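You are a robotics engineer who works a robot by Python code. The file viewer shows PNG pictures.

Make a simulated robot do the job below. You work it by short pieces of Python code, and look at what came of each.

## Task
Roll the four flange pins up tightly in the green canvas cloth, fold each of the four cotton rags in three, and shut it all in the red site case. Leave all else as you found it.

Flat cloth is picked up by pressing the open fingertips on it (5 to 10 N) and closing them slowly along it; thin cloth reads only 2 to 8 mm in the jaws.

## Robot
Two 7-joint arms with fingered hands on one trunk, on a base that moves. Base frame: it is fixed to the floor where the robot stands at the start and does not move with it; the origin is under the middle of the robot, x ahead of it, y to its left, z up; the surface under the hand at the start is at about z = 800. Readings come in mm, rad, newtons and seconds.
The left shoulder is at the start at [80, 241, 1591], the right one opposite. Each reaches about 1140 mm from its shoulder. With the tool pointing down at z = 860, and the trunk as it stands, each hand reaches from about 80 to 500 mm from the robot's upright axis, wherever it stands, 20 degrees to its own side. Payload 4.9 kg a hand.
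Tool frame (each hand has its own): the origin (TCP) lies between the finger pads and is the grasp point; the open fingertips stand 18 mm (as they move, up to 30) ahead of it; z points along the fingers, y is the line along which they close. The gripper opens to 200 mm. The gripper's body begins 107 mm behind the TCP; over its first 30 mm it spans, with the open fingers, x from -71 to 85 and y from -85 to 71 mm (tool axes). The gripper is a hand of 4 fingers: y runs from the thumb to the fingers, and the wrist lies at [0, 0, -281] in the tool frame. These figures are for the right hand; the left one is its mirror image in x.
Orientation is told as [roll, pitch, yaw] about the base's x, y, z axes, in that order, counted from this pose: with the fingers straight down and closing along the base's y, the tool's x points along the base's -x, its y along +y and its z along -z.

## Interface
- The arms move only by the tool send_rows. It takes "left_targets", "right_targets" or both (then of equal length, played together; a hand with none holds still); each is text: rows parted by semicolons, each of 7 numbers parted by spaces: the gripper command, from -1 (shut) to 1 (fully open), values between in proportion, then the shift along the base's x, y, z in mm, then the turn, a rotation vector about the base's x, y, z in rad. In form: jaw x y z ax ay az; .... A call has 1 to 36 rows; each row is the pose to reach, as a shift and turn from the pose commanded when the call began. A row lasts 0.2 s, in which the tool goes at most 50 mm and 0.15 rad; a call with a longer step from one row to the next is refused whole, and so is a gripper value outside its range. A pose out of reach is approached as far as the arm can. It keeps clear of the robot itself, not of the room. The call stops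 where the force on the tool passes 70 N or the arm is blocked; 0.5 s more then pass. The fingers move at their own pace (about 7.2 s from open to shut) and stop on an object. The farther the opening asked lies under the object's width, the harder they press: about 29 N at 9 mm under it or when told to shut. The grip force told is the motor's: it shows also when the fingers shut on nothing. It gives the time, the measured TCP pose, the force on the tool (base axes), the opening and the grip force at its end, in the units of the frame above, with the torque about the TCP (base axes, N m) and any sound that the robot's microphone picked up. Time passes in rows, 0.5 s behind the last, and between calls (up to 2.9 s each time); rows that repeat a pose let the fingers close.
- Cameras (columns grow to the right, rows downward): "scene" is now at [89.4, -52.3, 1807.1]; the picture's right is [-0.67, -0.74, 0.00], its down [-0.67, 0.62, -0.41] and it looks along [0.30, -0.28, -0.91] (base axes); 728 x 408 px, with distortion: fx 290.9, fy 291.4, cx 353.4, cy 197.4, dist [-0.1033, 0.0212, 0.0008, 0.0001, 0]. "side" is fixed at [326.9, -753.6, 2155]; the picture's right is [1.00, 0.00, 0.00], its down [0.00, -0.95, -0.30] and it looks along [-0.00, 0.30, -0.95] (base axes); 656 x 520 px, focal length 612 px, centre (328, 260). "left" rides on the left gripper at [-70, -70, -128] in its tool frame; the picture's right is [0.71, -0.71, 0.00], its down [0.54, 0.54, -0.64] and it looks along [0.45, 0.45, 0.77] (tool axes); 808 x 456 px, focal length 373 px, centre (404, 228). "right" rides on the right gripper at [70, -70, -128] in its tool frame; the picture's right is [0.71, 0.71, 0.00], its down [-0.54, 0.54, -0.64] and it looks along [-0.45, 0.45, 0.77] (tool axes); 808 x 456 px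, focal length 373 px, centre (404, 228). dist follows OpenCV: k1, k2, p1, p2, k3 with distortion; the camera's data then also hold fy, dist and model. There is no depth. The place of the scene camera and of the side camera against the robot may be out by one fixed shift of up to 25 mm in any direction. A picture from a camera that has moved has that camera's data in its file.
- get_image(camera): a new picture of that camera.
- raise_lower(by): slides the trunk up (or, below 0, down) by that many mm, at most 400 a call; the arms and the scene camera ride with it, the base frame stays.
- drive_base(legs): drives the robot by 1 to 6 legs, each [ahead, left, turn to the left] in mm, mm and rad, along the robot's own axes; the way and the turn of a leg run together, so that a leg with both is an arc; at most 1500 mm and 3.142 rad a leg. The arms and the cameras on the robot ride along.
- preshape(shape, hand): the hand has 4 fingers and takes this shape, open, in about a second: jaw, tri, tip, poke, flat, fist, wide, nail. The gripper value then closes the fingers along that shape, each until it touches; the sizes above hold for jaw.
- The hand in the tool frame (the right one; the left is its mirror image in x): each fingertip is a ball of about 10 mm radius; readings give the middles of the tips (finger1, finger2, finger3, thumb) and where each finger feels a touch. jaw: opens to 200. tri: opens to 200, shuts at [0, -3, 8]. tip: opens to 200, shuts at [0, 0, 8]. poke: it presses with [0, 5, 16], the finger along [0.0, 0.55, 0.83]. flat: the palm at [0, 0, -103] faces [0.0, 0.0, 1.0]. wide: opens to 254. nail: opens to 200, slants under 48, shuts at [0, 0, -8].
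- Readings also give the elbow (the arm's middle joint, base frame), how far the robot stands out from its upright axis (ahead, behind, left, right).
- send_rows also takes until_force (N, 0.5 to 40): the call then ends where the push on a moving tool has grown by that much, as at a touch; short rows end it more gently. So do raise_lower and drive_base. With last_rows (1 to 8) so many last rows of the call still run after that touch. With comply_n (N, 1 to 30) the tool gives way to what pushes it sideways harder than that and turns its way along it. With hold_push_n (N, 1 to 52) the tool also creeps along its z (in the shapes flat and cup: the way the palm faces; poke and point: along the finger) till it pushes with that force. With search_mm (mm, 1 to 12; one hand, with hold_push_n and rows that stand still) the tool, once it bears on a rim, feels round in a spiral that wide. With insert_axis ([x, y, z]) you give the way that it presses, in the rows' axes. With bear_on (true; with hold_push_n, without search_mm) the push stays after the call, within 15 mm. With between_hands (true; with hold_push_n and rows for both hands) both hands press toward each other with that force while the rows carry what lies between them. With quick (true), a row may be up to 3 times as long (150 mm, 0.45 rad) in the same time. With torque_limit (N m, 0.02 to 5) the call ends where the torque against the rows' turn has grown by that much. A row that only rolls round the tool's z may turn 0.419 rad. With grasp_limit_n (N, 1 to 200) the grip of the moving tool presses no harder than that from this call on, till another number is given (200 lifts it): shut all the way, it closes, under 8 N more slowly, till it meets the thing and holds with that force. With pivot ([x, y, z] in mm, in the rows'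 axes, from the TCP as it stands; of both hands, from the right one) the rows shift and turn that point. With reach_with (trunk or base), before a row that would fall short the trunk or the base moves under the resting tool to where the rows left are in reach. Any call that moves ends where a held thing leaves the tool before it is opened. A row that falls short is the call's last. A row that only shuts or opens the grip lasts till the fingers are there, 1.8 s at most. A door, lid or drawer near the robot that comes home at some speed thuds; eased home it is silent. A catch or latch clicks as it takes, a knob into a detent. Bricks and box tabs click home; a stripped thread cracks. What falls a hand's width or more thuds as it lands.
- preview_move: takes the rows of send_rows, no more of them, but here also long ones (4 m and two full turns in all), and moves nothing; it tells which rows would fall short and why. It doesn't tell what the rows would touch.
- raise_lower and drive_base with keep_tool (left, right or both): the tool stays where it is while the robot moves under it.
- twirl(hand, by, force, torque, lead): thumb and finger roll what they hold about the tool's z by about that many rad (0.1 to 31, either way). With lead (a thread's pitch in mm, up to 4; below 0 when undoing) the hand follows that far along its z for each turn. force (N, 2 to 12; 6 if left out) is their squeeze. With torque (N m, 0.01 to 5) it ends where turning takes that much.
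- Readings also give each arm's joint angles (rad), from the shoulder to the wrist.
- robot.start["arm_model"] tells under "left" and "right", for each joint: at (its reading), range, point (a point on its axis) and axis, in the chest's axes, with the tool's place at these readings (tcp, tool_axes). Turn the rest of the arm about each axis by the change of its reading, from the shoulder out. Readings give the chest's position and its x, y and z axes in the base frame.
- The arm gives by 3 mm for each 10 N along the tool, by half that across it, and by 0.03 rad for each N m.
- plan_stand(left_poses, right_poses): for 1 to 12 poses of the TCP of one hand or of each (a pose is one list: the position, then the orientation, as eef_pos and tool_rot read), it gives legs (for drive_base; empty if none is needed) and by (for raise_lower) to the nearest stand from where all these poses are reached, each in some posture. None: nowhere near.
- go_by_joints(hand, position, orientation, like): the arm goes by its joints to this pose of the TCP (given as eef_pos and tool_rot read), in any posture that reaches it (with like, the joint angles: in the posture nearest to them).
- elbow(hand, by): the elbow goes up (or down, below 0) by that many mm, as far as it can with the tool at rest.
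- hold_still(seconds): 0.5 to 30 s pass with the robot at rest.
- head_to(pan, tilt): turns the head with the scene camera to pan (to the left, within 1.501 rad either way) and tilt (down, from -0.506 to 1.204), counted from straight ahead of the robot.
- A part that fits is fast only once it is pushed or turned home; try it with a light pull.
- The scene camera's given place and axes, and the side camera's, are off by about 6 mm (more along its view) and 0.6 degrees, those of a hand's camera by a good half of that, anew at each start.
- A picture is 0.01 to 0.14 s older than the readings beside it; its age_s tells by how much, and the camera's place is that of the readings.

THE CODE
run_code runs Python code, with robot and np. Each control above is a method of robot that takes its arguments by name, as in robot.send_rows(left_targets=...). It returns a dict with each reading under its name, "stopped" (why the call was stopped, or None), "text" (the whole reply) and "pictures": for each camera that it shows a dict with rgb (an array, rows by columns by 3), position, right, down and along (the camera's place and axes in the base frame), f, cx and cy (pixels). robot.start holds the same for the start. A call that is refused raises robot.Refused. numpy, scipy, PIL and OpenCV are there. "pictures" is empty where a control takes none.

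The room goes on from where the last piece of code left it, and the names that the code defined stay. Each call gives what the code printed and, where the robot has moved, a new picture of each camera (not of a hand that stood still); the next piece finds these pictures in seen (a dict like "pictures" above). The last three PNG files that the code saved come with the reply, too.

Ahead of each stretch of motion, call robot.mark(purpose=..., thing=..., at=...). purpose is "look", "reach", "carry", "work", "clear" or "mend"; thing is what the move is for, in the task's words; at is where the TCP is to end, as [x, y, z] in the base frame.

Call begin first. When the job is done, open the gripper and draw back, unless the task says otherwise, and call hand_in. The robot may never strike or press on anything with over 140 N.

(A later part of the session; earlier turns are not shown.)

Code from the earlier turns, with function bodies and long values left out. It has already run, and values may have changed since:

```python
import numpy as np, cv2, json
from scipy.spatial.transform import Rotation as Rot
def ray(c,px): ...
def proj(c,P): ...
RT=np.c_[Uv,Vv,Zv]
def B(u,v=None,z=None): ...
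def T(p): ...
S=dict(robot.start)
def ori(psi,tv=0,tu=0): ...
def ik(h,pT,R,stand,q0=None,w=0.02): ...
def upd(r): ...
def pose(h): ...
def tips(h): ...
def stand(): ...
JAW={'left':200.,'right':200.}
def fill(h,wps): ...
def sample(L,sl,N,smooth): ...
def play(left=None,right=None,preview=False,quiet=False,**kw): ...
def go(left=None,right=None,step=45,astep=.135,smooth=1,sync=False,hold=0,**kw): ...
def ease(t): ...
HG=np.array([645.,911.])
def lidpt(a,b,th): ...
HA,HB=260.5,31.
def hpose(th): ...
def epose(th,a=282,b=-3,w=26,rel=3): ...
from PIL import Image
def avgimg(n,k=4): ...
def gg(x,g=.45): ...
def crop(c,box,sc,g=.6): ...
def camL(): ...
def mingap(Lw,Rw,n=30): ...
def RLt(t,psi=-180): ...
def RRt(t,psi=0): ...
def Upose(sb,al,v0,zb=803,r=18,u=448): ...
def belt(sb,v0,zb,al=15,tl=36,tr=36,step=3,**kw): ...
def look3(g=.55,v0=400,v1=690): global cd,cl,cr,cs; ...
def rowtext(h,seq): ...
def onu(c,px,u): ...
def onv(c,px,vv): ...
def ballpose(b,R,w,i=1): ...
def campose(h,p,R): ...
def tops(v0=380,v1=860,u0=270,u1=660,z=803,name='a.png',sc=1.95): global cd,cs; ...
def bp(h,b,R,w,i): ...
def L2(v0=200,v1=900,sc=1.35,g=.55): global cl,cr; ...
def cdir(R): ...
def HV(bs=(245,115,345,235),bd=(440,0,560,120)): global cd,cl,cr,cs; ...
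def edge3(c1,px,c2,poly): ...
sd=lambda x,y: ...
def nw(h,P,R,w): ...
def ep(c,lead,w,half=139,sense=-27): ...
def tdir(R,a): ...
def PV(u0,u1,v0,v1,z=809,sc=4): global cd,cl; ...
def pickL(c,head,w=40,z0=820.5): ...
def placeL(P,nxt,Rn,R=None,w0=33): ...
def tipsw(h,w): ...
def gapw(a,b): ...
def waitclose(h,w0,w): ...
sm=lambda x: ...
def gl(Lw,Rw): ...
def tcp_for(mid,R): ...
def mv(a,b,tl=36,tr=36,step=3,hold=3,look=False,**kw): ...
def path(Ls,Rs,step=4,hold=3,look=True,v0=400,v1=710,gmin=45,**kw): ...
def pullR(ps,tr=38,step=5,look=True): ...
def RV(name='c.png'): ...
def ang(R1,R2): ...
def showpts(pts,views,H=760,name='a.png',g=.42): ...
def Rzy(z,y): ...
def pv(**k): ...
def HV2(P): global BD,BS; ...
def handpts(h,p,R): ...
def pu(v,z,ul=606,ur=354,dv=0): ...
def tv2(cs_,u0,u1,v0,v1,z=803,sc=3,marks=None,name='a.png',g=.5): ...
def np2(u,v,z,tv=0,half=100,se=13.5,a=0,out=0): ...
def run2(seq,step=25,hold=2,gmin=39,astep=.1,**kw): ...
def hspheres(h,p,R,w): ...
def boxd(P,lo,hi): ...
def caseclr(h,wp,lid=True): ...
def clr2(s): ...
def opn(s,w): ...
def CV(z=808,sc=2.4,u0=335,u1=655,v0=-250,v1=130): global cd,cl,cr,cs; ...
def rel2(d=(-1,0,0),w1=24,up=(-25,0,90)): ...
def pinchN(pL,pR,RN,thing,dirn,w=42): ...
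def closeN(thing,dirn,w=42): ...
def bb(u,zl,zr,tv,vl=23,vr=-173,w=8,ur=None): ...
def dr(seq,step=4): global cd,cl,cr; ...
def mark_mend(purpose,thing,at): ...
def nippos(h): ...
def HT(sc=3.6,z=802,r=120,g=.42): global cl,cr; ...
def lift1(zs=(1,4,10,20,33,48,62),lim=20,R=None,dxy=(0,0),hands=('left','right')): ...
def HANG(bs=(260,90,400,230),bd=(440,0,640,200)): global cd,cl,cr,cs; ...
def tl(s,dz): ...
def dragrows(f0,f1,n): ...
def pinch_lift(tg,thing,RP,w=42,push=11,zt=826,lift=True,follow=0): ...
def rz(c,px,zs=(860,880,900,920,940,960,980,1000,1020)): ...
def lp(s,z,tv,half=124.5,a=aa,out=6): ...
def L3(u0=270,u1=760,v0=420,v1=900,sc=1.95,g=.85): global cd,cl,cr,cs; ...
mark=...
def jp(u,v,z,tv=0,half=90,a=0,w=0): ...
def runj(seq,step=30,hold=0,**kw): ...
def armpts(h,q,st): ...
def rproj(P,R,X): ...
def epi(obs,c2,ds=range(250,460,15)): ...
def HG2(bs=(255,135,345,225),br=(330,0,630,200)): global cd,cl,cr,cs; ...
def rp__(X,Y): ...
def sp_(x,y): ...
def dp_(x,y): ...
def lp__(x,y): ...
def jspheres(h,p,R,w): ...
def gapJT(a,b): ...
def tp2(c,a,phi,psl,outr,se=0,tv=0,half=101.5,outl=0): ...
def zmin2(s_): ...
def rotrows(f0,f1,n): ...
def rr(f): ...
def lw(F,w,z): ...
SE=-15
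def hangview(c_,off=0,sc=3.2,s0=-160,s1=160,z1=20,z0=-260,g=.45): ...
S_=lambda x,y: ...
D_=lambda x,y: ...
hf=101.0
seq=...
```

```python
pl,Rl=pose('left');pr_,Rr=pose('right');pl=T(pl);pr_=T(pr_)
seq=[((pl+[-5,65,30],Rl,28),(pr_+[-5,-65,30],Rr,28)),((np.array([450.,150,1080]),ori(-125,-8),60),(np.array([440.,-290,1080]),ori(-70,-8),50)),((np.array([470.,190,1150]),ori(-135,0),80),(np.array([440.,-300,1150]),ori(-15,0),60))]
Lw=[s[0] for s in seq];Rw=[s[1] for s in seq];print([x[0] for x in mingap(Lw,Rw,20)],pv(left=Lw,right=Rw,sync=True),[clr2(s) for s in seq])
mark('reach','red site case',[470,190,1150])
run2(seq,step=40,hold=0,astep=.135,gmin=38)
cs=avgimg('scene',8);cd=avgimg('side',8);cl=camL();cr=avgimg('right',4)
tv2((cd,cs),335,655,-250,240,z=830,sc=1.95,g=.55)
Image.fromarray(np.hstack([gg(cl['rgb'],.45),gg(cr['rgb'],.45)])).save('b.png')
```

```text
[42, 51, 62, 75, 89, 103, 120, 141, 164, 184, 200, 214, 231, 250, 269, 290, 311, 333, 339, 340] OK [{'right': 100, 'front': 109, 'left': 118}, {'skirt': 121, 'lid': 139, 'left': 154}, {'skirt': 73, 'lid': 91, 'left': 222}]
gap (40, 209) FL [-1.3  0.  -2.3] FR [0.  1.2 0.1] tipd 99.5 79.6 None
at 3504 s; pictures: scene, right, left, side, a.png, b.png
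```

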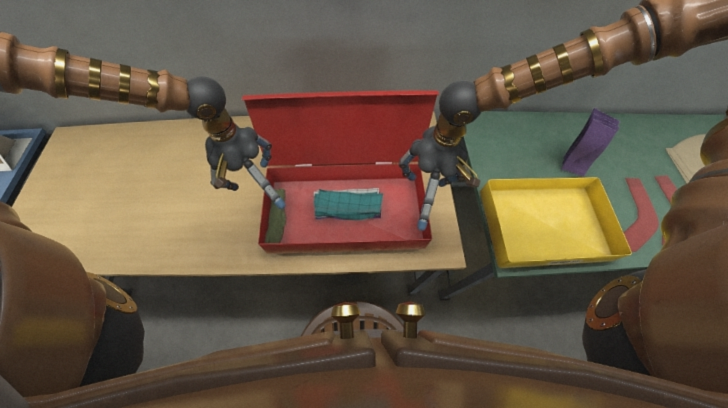

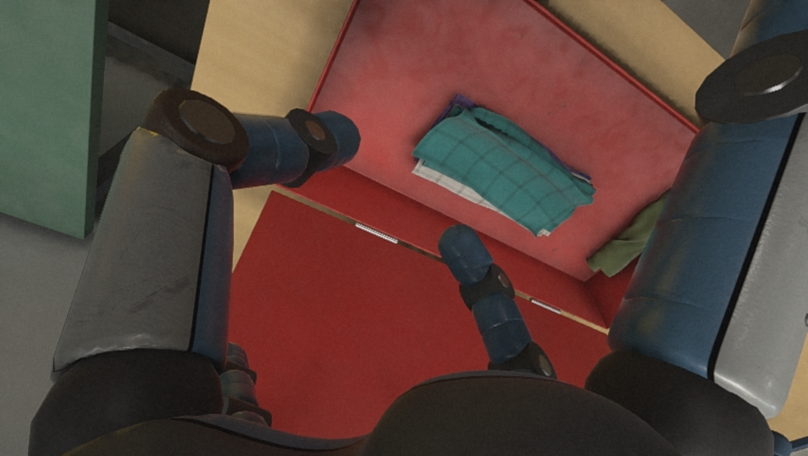

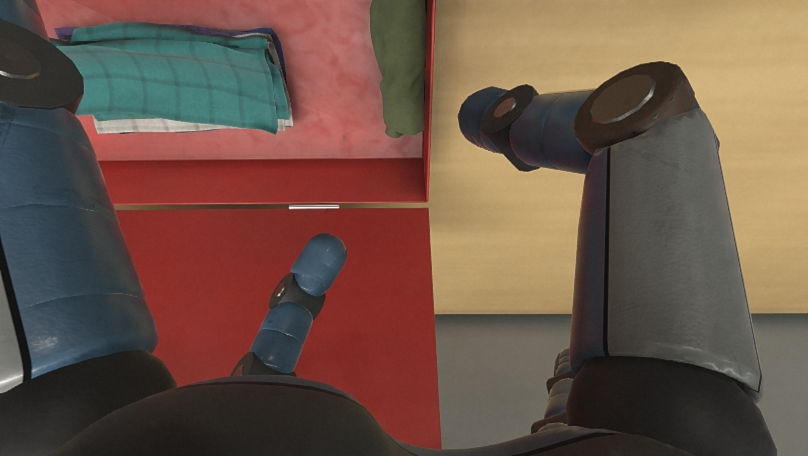

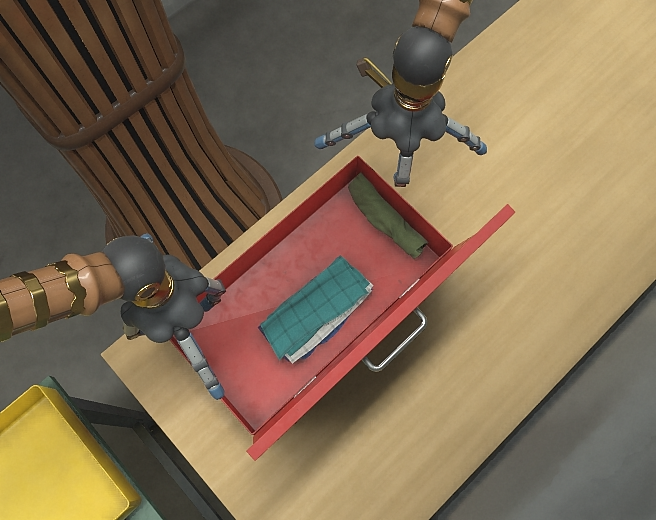

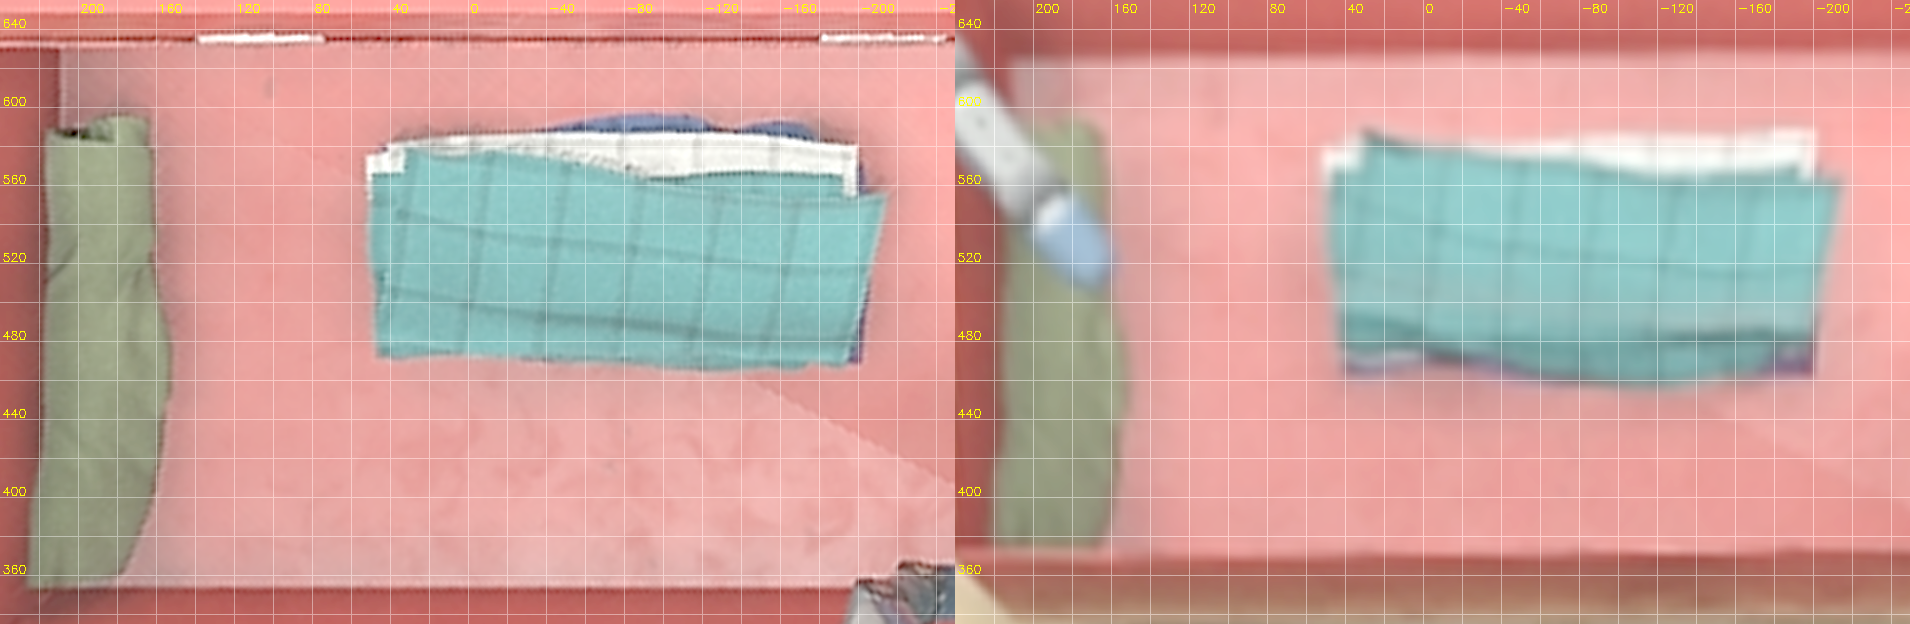

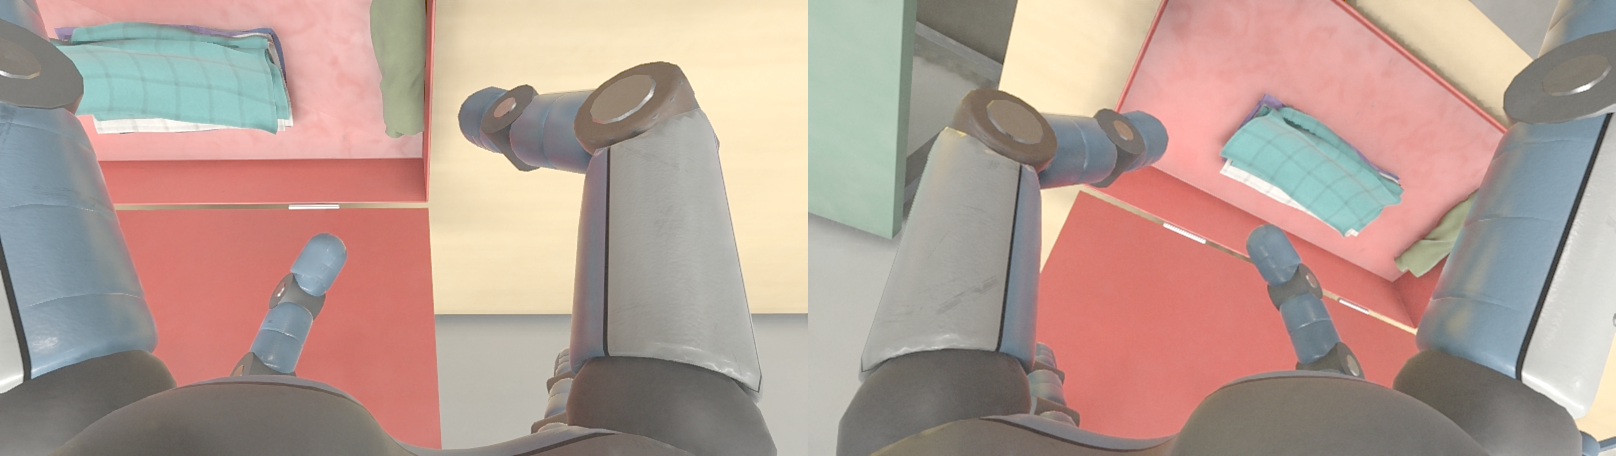

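```python
cr=avgimg('right',12)
Image.fromarray(np.hstack([np.rot90(crop(cr,(400,80,610,250),4.5,.45),2),np.rot90(crop(cl,(45,0,305,170),4.5,.45),2)[:,:1000]])).save('a.png')
Image.fromarray(np.rot90(crop(cl,(350,0,450,150),5,.45),2).copy()).save('b.png')
```

```text
at 3504 s; pictures: a.png, b.png
```

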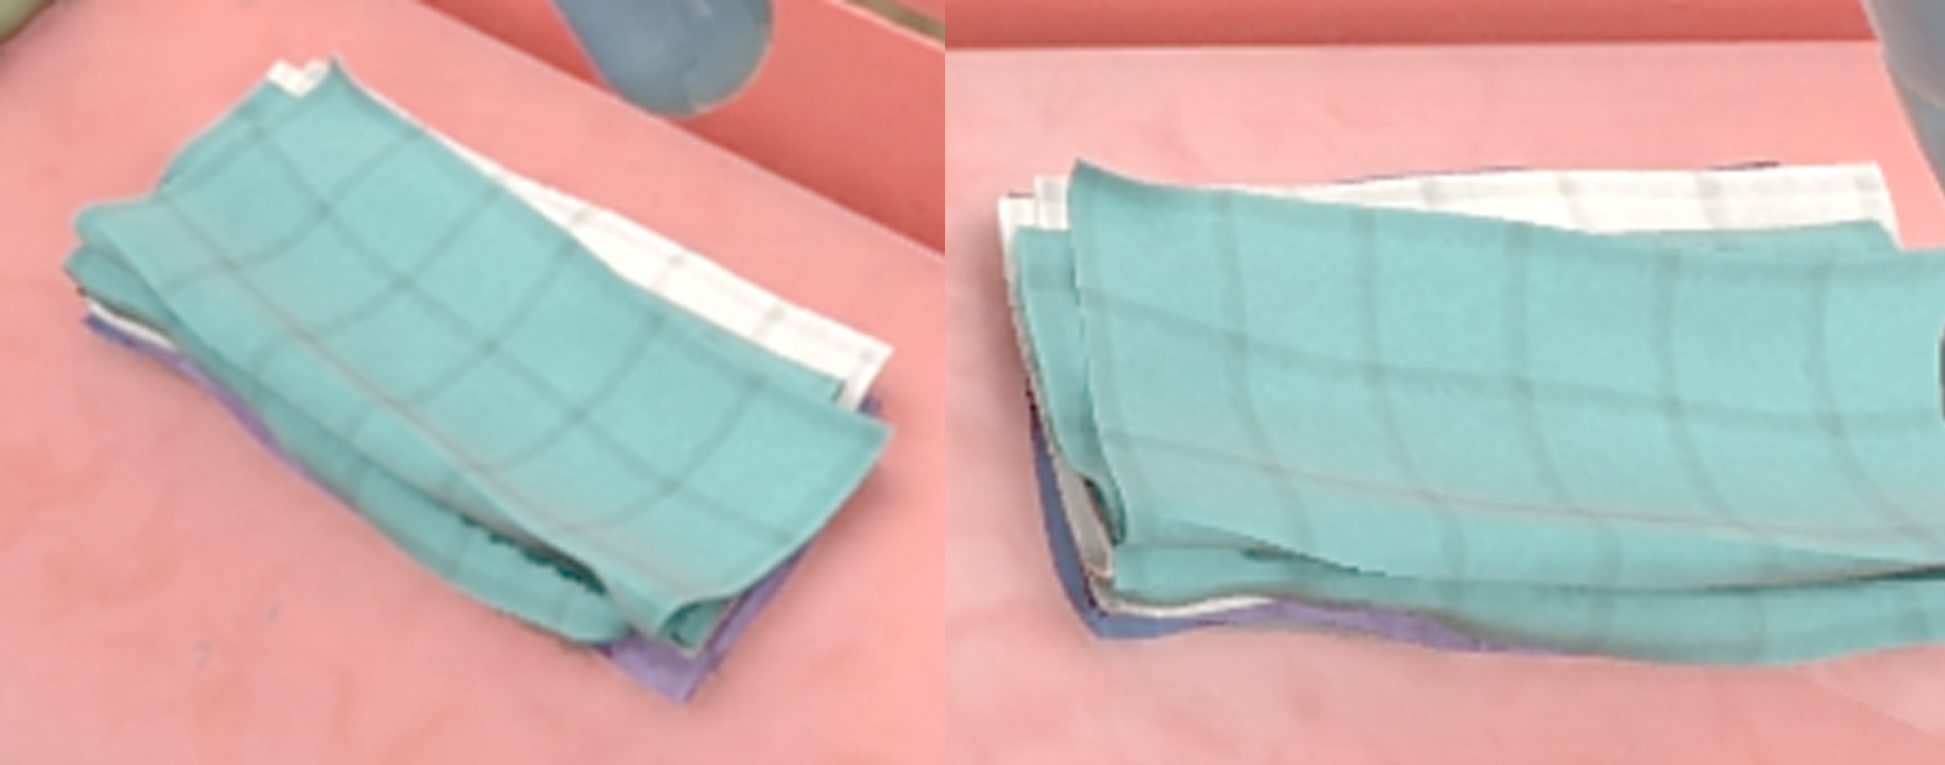

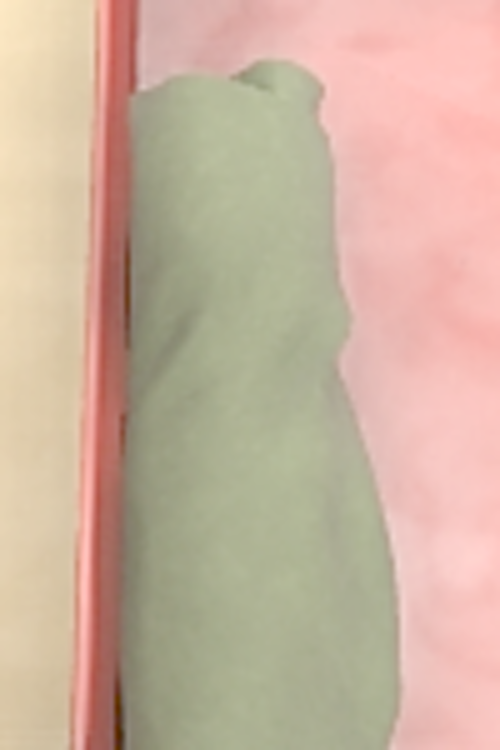

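```python
mark('reach','red site case',epose(100,350,-7,68)[0])
upd(robot.preshape(shape='jaw',hand='left'));upd(robot.preshape(shape='jaw',hand='right'));JAW.update(left=200.,right=200.)
st=stand();print(st)
for dz in (0,70):
  stx=(st[0],st[1],st[2],st[3]+dz)
  q=S['left_joint angles']
  for w in [epose(100,350,-7,68),epose(100,279,1),epose(80,279,1),epose(56,279,1),epose(56,350,-7),((430,230,1230),ori(-135,-20),0)]:
    q,e,el=ik('left',w[0],w[1],stx,q0=q);print('L',dz,np.round(w[0]),round(e),np.round(q,2).tolist(),el.round())
  q=S['right_joint angles']
  for w in [((430,-170,1270),ori(45,0),0),hpose(56),hpose(30),hpose(0)]:
    q,e,el=ik('right',w[0],w[1],stx,q0=q);print('R',dz,np.round(w[0]),round(e),np.round(q,2).tolist(),el.round())
```

```text
(np.float64(-58.78289157929292), np.float64(-99.26399980646102), np.float64(-1.3857505705022357), 1601.0)
L 0 [ 701.  150. 1265.] 0 [0.6, 1.68, -1.9, 1.26, 1.92, -1.49, -0.18] [ 417.  354. 1639.]
L 0 [ 696.  150. 1193.] 0 [0.59, 1.6, -1.95, 1.23, 1.87, -1.41, -0.18] [ 421.  350. 1599.]
L 0 [ 597.  150. 1194.] 0 [0.91, 1.64, -1.92, 1.94, 1.39, -1.16, 0.31] [ 334.  465. 1617.]
L 0 [ 486.  150. 1150.] 0 [1.21, 1.38, -2.13, 2.42, 0.47, -1.29, 0.7] [ 218.  532. 1493.]
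L 0 [ 439.  150. 1204.] 37 [1.82, 0.31, -1.91, 2.52, 0.21, -1.9, -0.46] [  34.  271. 1171.]
L 0 [ 430  230 1230] 4 [1.61, 0.71, -1.59, 2.52, 0.72, -1.96, -0.18] [  60.  432. 1260.]
R 0 [ 430 -170 1270] 0 [0.55, 1.92, -1.93, 2.23, 1.65, -1.08, -0.78] [ 389. -536. 1742.]
R 0 [ 525.  -64. 1147.] 0 [0.2, 1.58, -2.03, 1.49, 1.95, -1.24, -1.24] [ 455. -403. 1591.]
R 0 [ 435.  -64. 1071.] 0 [0.22, 1.55, -2.14, 1.79, 1.61, -1.02, -0.86] [ 452. -413. 1570.]
R 0 [384. -64. 944.] 0 [0.17, 1.34, -2.28, 1.81, 1.11, -0.97, -0.51] [ 437. -392. 1473.]
L 70 [ 701.  150. 1265.] 0 [0.57, 1.63, -2.0, 1.22, 1.92, -1.39, -0.2] [ 425.  342. 1680.]
L 70 [ 696.  150. 1193.] 0 [0.54, 1.54, -2.04, 1.16, 1.87, -1.32, -0.22] [ 428.  332. 1637.]
L 70 [ 597.  150. 1194.] 0 [0.87, 1.57, -2.04, 1.88, 1.3, -1.07, 0.33] [ 346.  454. 1654.]
L 70 [ 486.  150. 1150.] 0 [1.2, 1.3, -2.25, 2.31, 0.33, -1.22, 0.71] [ 214.  521. 1524.]
L 70 [ 439.  150. 1204.] 0 [1.26, 1.35, -2.24, 2.49, 0.35, -1.32, 0.74] [ 195.  539. 1550.]
L 70 [ 430  230 1230] 0 [1.37, 1.57, -2.13, 2.45, 0.76, -1.12, 0.54] [ 155.  571. 1647.]
R 70 [ 430 -170 1270] 0 [0.47, 1.86, -2.09, 2.19, 1.52, -0.98, -0.73] [ 409. -514. 1782.]
R 70 [ 525.  -64. 1147.] 0 [0.16, 1.51, -2.11, 1.4, 1.94, -1.16, -1.28] [ 455. -384. 1624.]
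R 70 [ 435.  -64. 1071.] 0 [0.17, 1.46, -2.23, 1.68, 1.57, -0.94, -0.89] [ 451. -391. 1600.]
R 70 [384. -64. 944.] 0 [0.12, 1.24, -2.34, 1.65, 1.07, -0.88, -0.54] [ 425. -370. 1502.]
at 3506 s; pictures: scene, right, left, side
```

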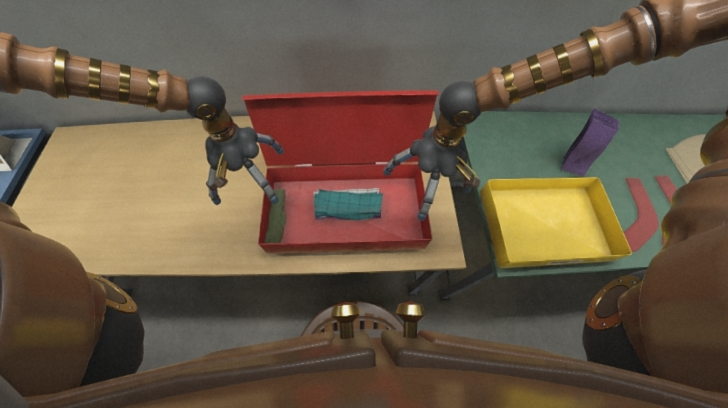

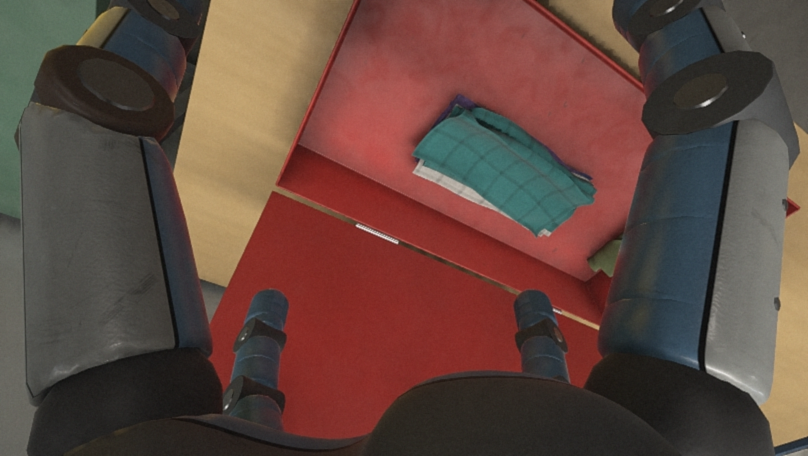

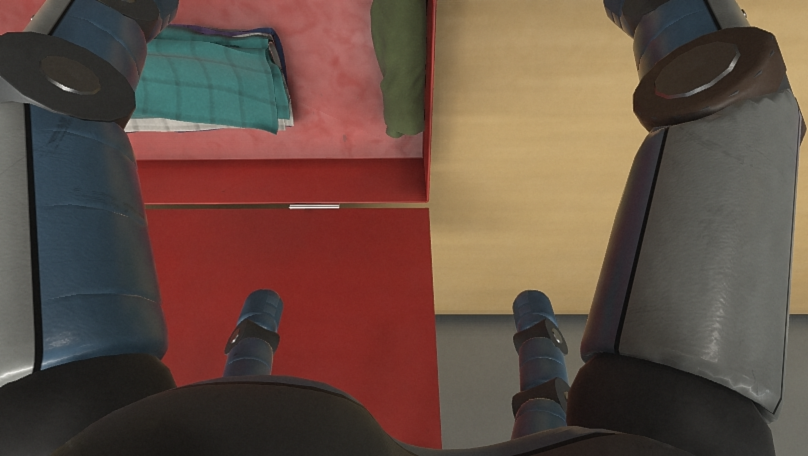

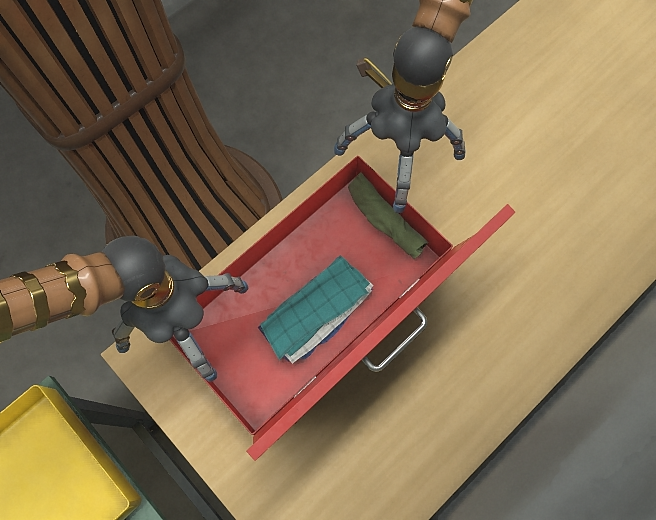

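```python
upd(robot.raise_lower(by=90))
Lw=[((560,175,1275),ori(-135,5),120),epose(100,350,-7,68)]
Rw=[((450,-250,1270),ori(15,4),120),((470,-170,1280),ori(45,8),45)]
print(pv(left=Lw,right=Rw,sync=True))
Ls=sample(fill('left',Lw),np.array([12.,12.]),24,1);Rs=sample(fill('right',Rw),np.array([12.,12.]),24,1)
Ls=[(p,R,max(68,200-6*(i+1))) for i,(p,R,w) in enumerate(Ls)];Rs=[(p,R,max(45,200-7*(i+1))) for i,(p,R,w) in enumerate(Rs)]
r=play(left=Ls,right=Rs,quiet=True)
print(tips('left').round().tolist(),S['left_width'],S['right_width'])
cl=camL();cd=avgimg('side',4)
im=gg(cl['rgb'],.5).copy()
for a_,b_ in ((306,0),(306,-19)):
    u,z=lidpt(a_,b_,100)
    for v in range(60,231,10):
        x=np.array(proj(cl,B(np.array([u,v,z])))).ravel();cv2.circle(im,(int(x[0]),int(x[1])),2,(0,255,0) if b_==0 else (0,0,255),-1)
Image.fromarray(cv2.resize(im,None,fx=2,fy=2)).save('a.png')
```

```text
OK
[[670.0, 120.0, 1264.0], [726.0, 121.0, 1251.0], [726.0, 178.0, 1250.0], [669.0, 179.0, 1264.0]] 65.3 43.9
at 3513 s; pictures: scene, right, left, side, a.png
```

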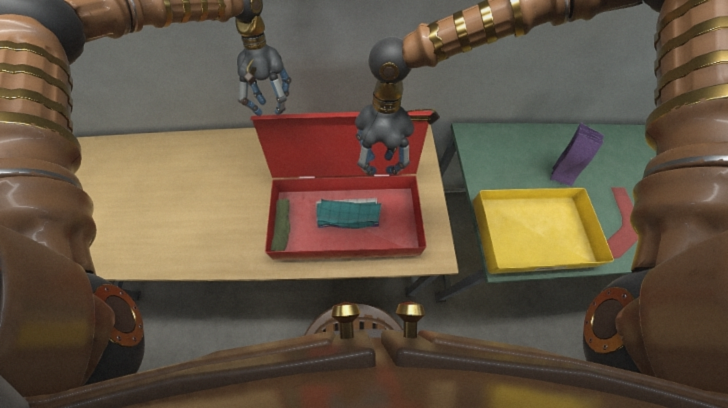

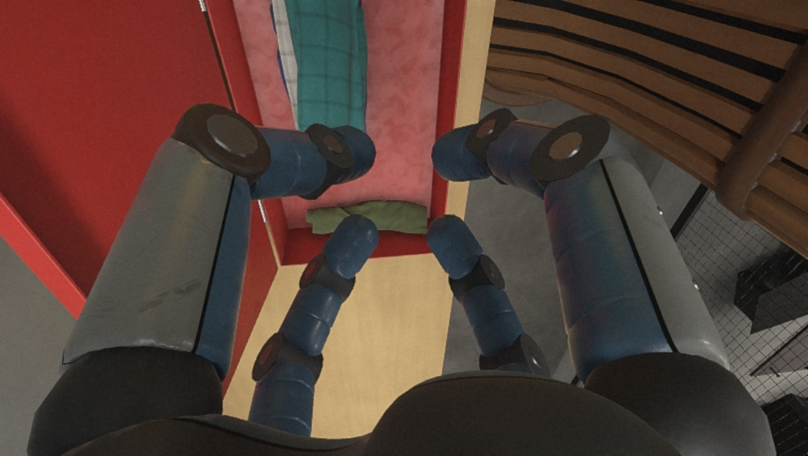

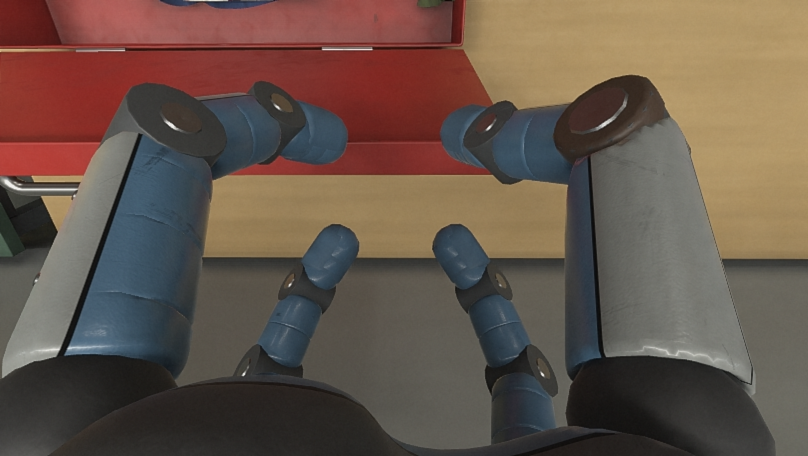

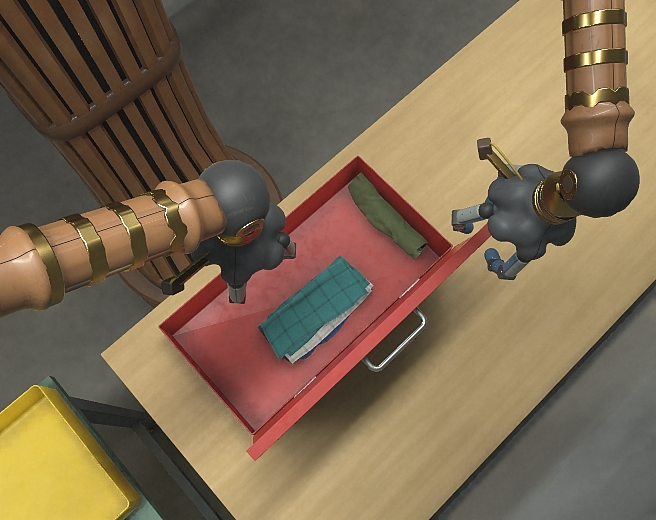

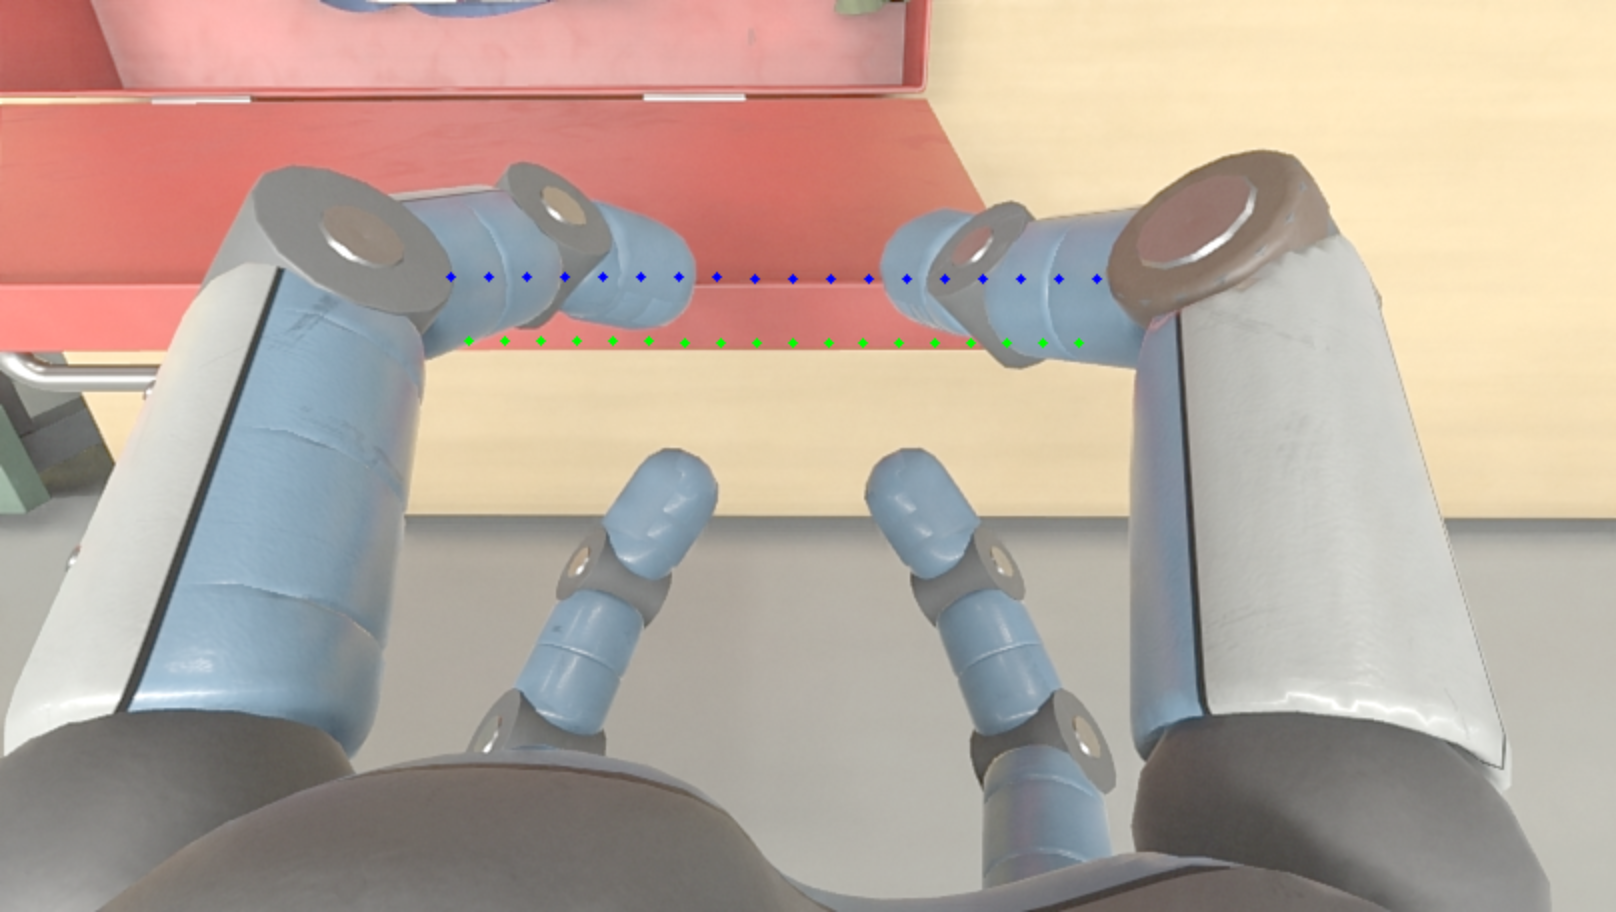

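```python
mark('reach','red site case',epose(100,280,1,18)[0])
rows=[epose(100,a_,-7,68) for a_ in (338,322,306,294,285)]+[epose(100,281,-7+8*f,68-50*f) for f in np.linspace(0,1,11)[1:]]+[epose(100,281,1,18)]*2
r=play(left=rows,grasp_limit_n=15,quiet=True)
print(T(S['left_force']),S['left_width'],S['left_grasp_force'],S['left_touch'],tips('left').round().tolist())
```

```text
[-2.5  3.  -2.1] 30.9 15.4 [[-29.4, 5.0, -16.7], [-3.5, 10.2, 3.9], [10.2, -5.6, 4.1], [6.2, -30.0, -17.0]] [[687.0, 143.0, 1196.0], [706.0, 140.0, 1189.0], [707.0, 160.0, 1189.0], [682.0, 164.0, 1194.0]]
at 3519 s; pictures: scene, left, side
```

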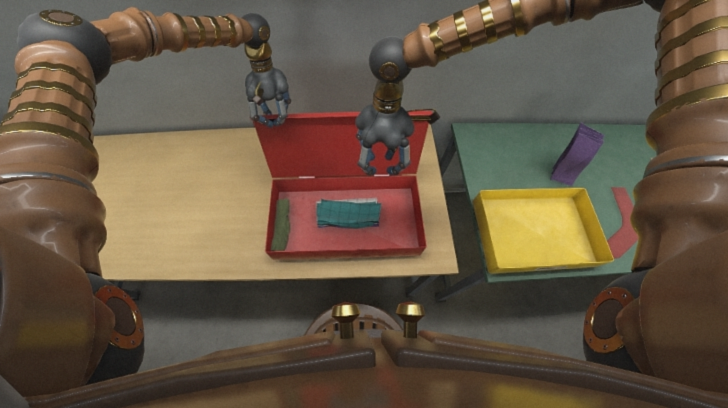

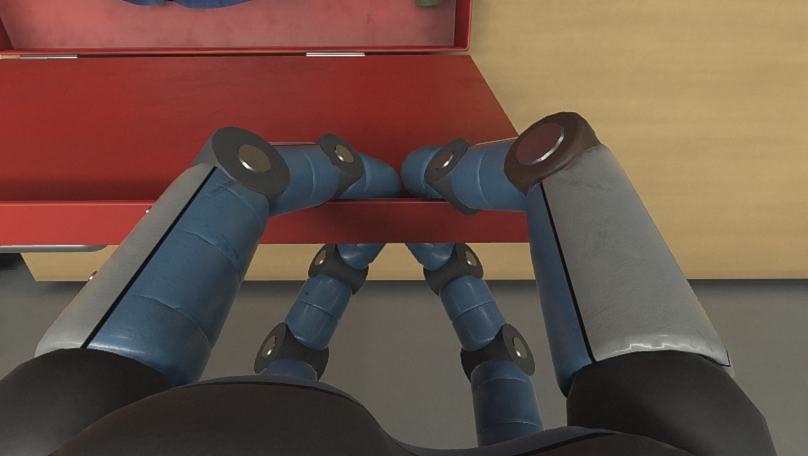

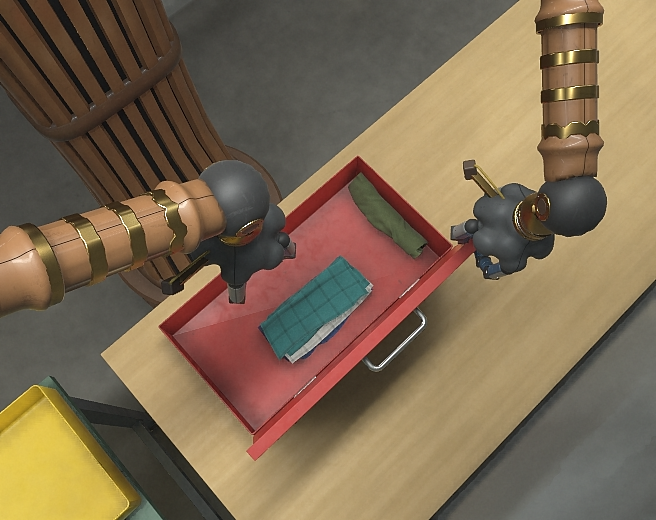

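```python
HG2_=np.array([645.,908.])
def arcpose(p0,R0_,dth,w,rot=1.0,H=HG2_):
    t=np.radians(dth);d=np.array([p0[0]-H[0],p0[2]-H[1]]);c,s=np.cos(t),np.sin(t)
    e=np.array([c*d[0]+s*d[1],-s*d[0]+c*d[1]])
    Rr=RT@Rot.from_euler('y',dth*rot,degrees=True).as_matrix()@RT.T@R0_
    return (np.array([H[0]+e[0],p0[1],H[1]+e[1]]),Rr,w)
e0=epose(100,281,1,18)
rows=[arcpose(e0[0],e0[1],-44*f,18) for f in ease(np.linspace(0,1,15))[1:]]
print(rows[-1][0],epose(56,281,1,18)[0],np.round(Rot.from_matrix(rows[-1][1]@epose(56)[1].T).as_rotvec(),3),pv(left=rows[1::3]+rows[-1:]))
mark('work','red site case',rows[-1][0])
r=play(left=rows+rows[-1:]*2,quiet=True)
print(T(S['left_mean force']),S['left_width'],S['left_grasp_force'],S['left_touch'])
cr=avgimg('right',3);cd=avgimg('side',4);cs=avgimg('scene',4)
ims=[]
for c_ in (cr,cd):
    im=gg(c_['rgb'],.55).copy();u,z=lidpt(HA,HB,56)
    for v in range(-126,0,12):
        x=np.array(proj(c_,B(np.array([u,v,z])))).ravel();cv2.circle(im,(int(x[0]),int(x[1])),1,(0,255,0),-1)
    ims.append(im)
Image.fromarray(np.hstack([cv2.resize(ims[0],None,fx=1.5,fy=1.5),cv2.resize(ims[1][170:398,200:420],None,fx=3,fy=3)])).save('a.png')
```

```text
[ 482.5  150.  1150.5] [ 484.6  150.  1151.4] [ 0.  0. -0.] OK
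[  2.7  -1.7 -10.4] 29.8 14.4 [[-29.1, 5.1, -16.0], [-4.0, 10.4, 4.2], [11.8, -4.9, 5.8], [6.1, -30.4, -16.6]]
at 3523 s; pictures: scene, left, side, a.png
```

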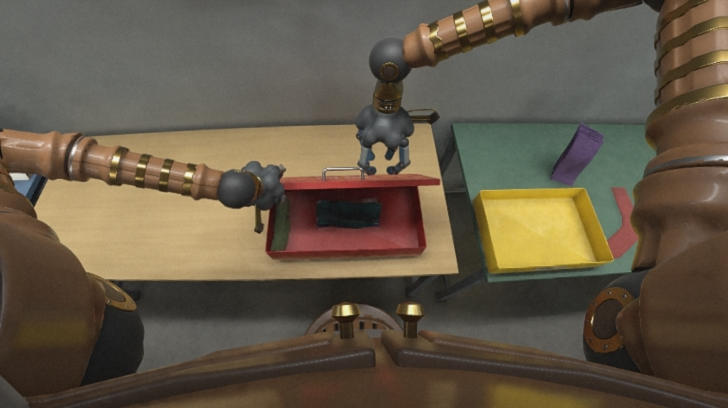

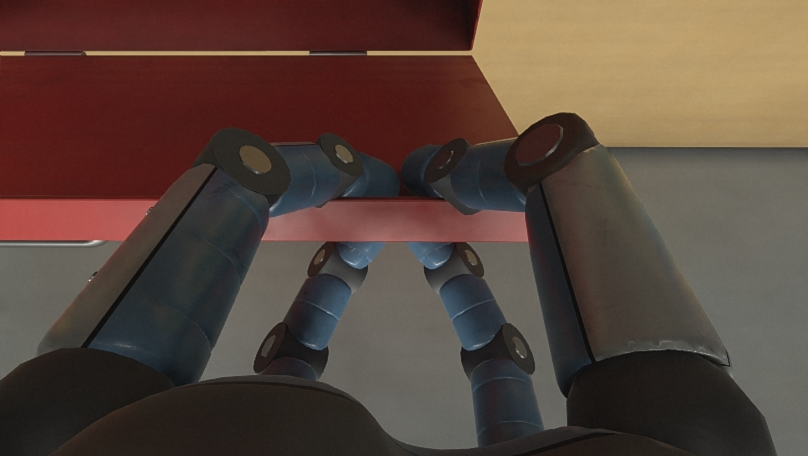

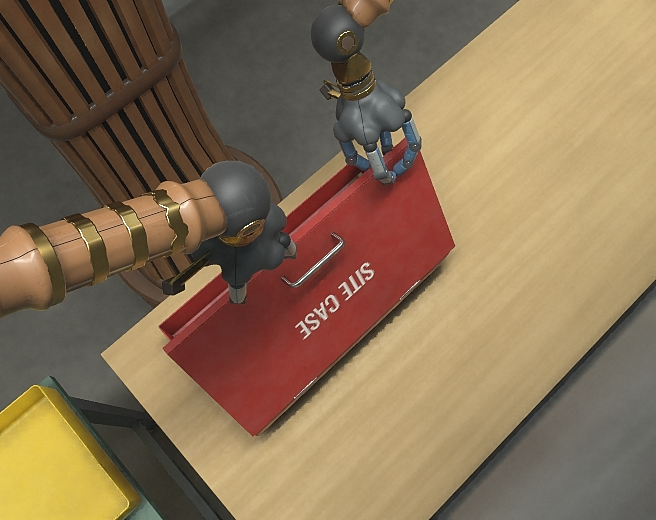

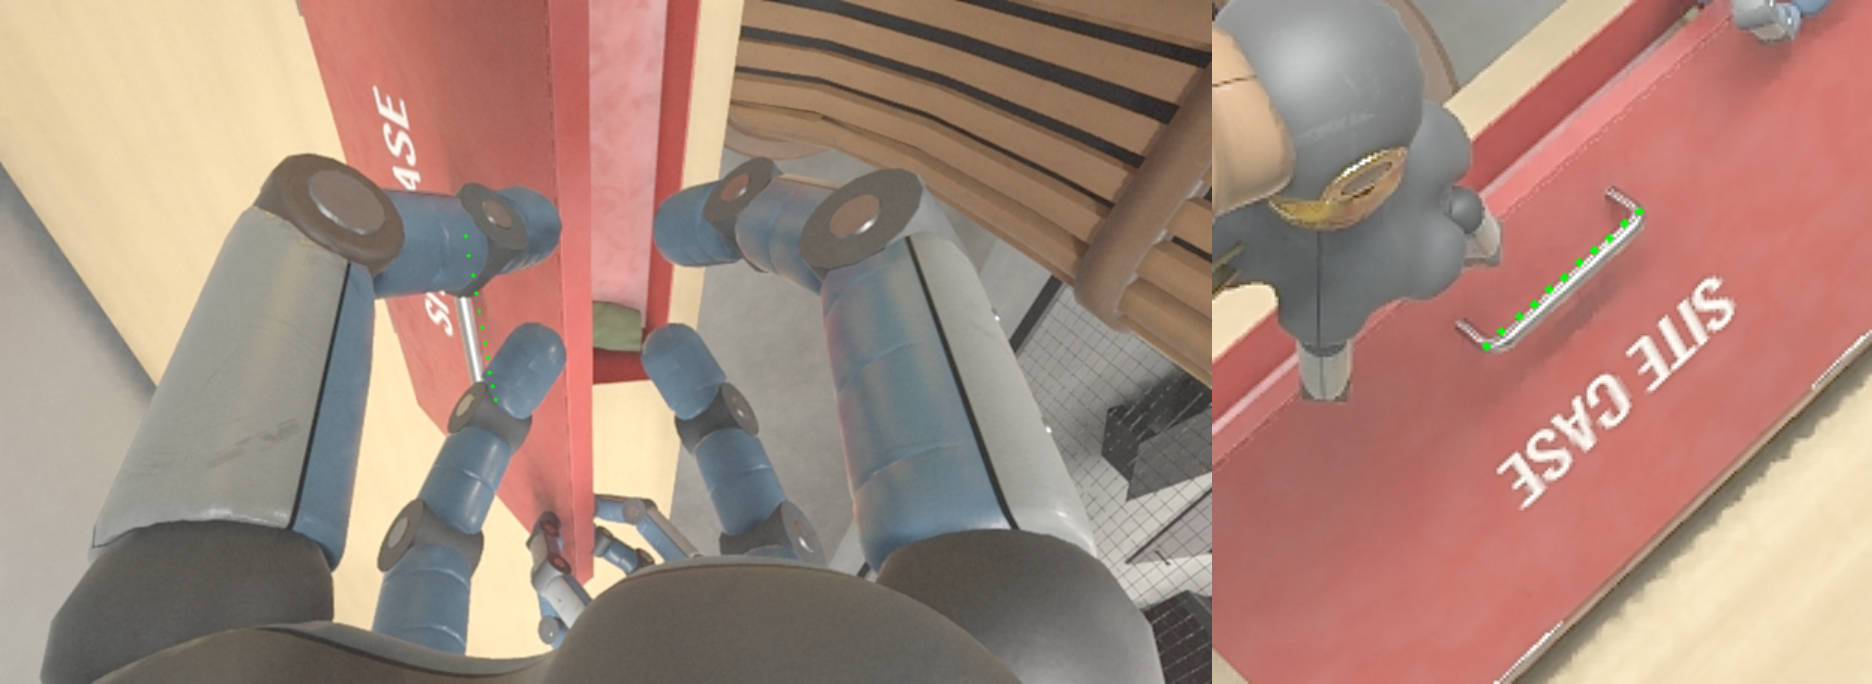

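```python
Image.fromarray(np.hstack([crop(cr,(280,170,360,280),7,.55),crop(cd,(275,220,355,330),7,.55),crop(cs,(305,130,385,240),7,.55)])).save('a.png')
```

```text
at 3523 s; pictures: a.png
```

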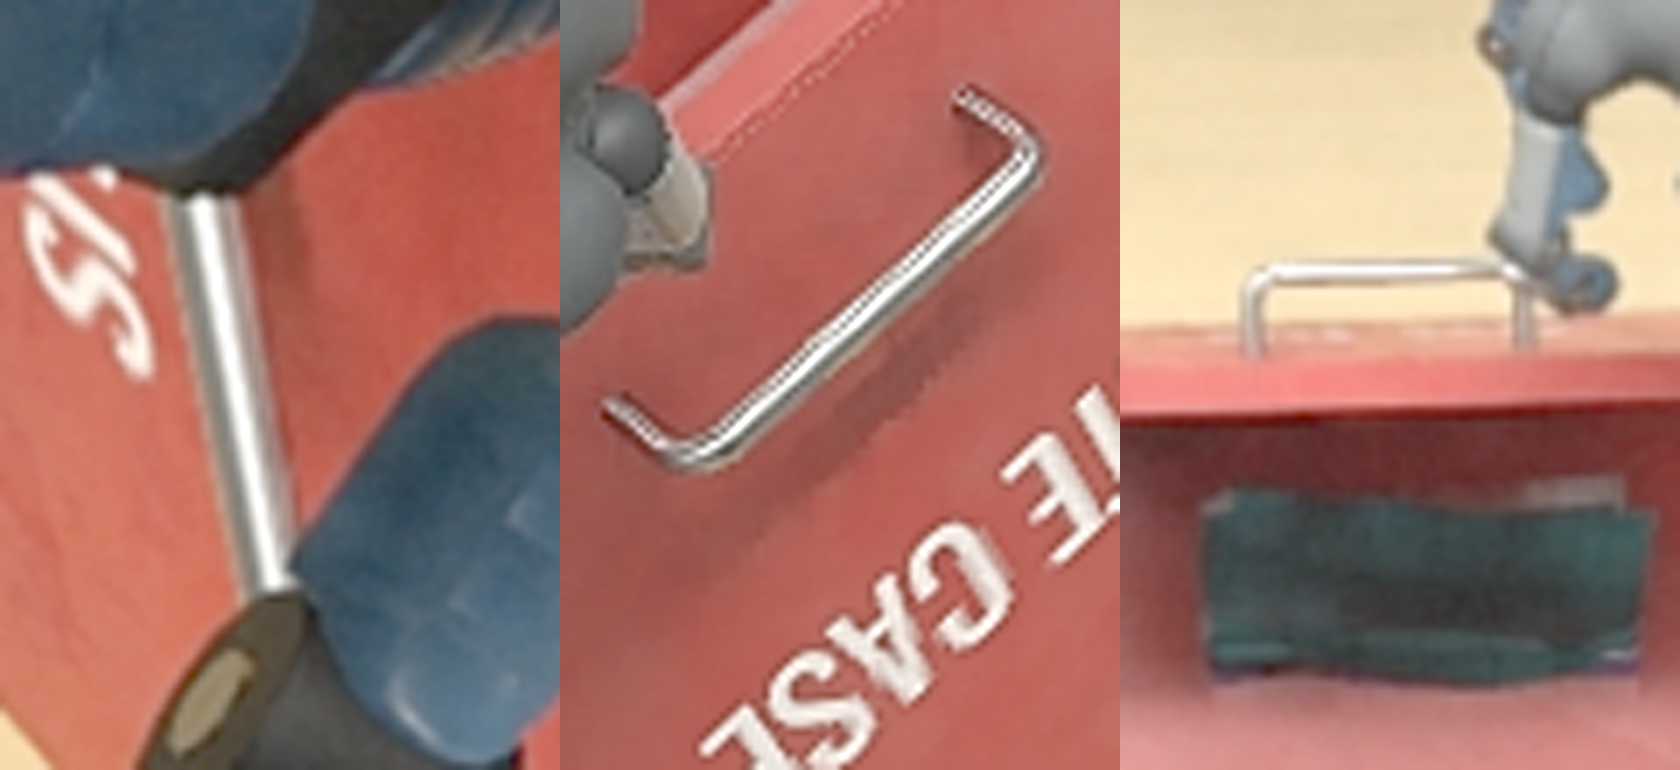

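```python
obs=[(cr,(280+235/7-.5,170+390/7-.5)),(cd,(275+(880-560)/7-.5,220+305/7-.5)),(cs,(305+(1390-1120)/7-.5,130+270/7-.5))]
Ls_=[]
for c_,px in obs:
    o=T(np.array(c_['position']));d=T(np.array(ray(c_,px)).ravel()[:3]);n=np.array([d[2],-d[0]]);n/=np.linalg.norm(n);Ls_.append((n,n@o[[0,2]]))
    print([(z,(o+d*(z-o[2])/d[2]).round(1).tolist()) for z in (1140,1150)])
for i,j in ((0,1),(0,2),(1,2)):
    x=np.linalg.solve([Ls_[i][0],Ls_[j][0]],[Ls_[i][1],Ls_[j][1]]);print(i,j,x,np.hypot(*(x-HG)))
print(lidpt(HA,HB,56),np.hypot(HA,HB))
```

```text
[(1140, [533.9, -55.7, 1140.0]), (1150, [532.2, -63.6, 1150.0])]
[(1140, [528.4, -62.3, 1140.0]), (1150, [530.7, -64.3, 1150.0])]
[(1140, [538.7, -69.5, 1140.0]), (1150, [532.3, -69.8, 1150.0])]
0 1 [ 531.6 1153.6] 267.8288151339428
0 2 [ 532.1 1150.3] 264.6014666104965
1 2 [ 531.2 1151.9] 266.4113337906718
[ 525.  1144.3] 262.3380452774626
at 3523 s; pictures: none, as the robot has not moved
```

```python
BAR=np.array([531.5,-64,1150.5]);tv0=28;av=np.array([np.sin(np.radians(tv0)),0,np.cos(np.radians(tv0))]);RH=ori(45,tv0)
Rw=[((540,-110,1265),ori(45,20),42),(BAR+65*av,RH,40),(BAR+30*av,RH,40)]
print(pv(right=Rw+[(BAR-9*av,RH,38)]))
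mark('reach','red site case',BAR-9*av)
go(right=Rw,step=30,quiet=True)
r=play(right=[(BAR+s*av,RH,38) for s in (20,10,2,-4,-8,-9)],quiet=True)
print(T(S['right_force']),T(S['left_force']),S['right_width'],tips('right').round().tolist(),[l for l in r['text'].split('\n') if 'touch' in l or 'sound' in l])
cr=avgimg('right',3);Image.fromarray(crop(cr,(254,80,554,330),3.5,.55)).save('a.png')
```

```text
OK
[ 0.  -1.6  0.8] [  1.9  -0.9 -10.8] 37.4 [[506.0, -84.0, 1145.0], [506.0, -42.0, 1145.0], [541.0, -43.0, 1126.0], [541.0, -84.0, 1126.0]] ['left_touch: [[-29.3, 6.0, -16.0], [-4.3, 9.6, 3.9], [11.2, -5.5, 4.9], [5.5, -29.8, -18.0]]', 'right_touch: [[26.0, 6.4, 18.7], [4.8, 26.7, 20.0], -, -]']
at 3527 s; pictures: scene, right, side, a.png
```

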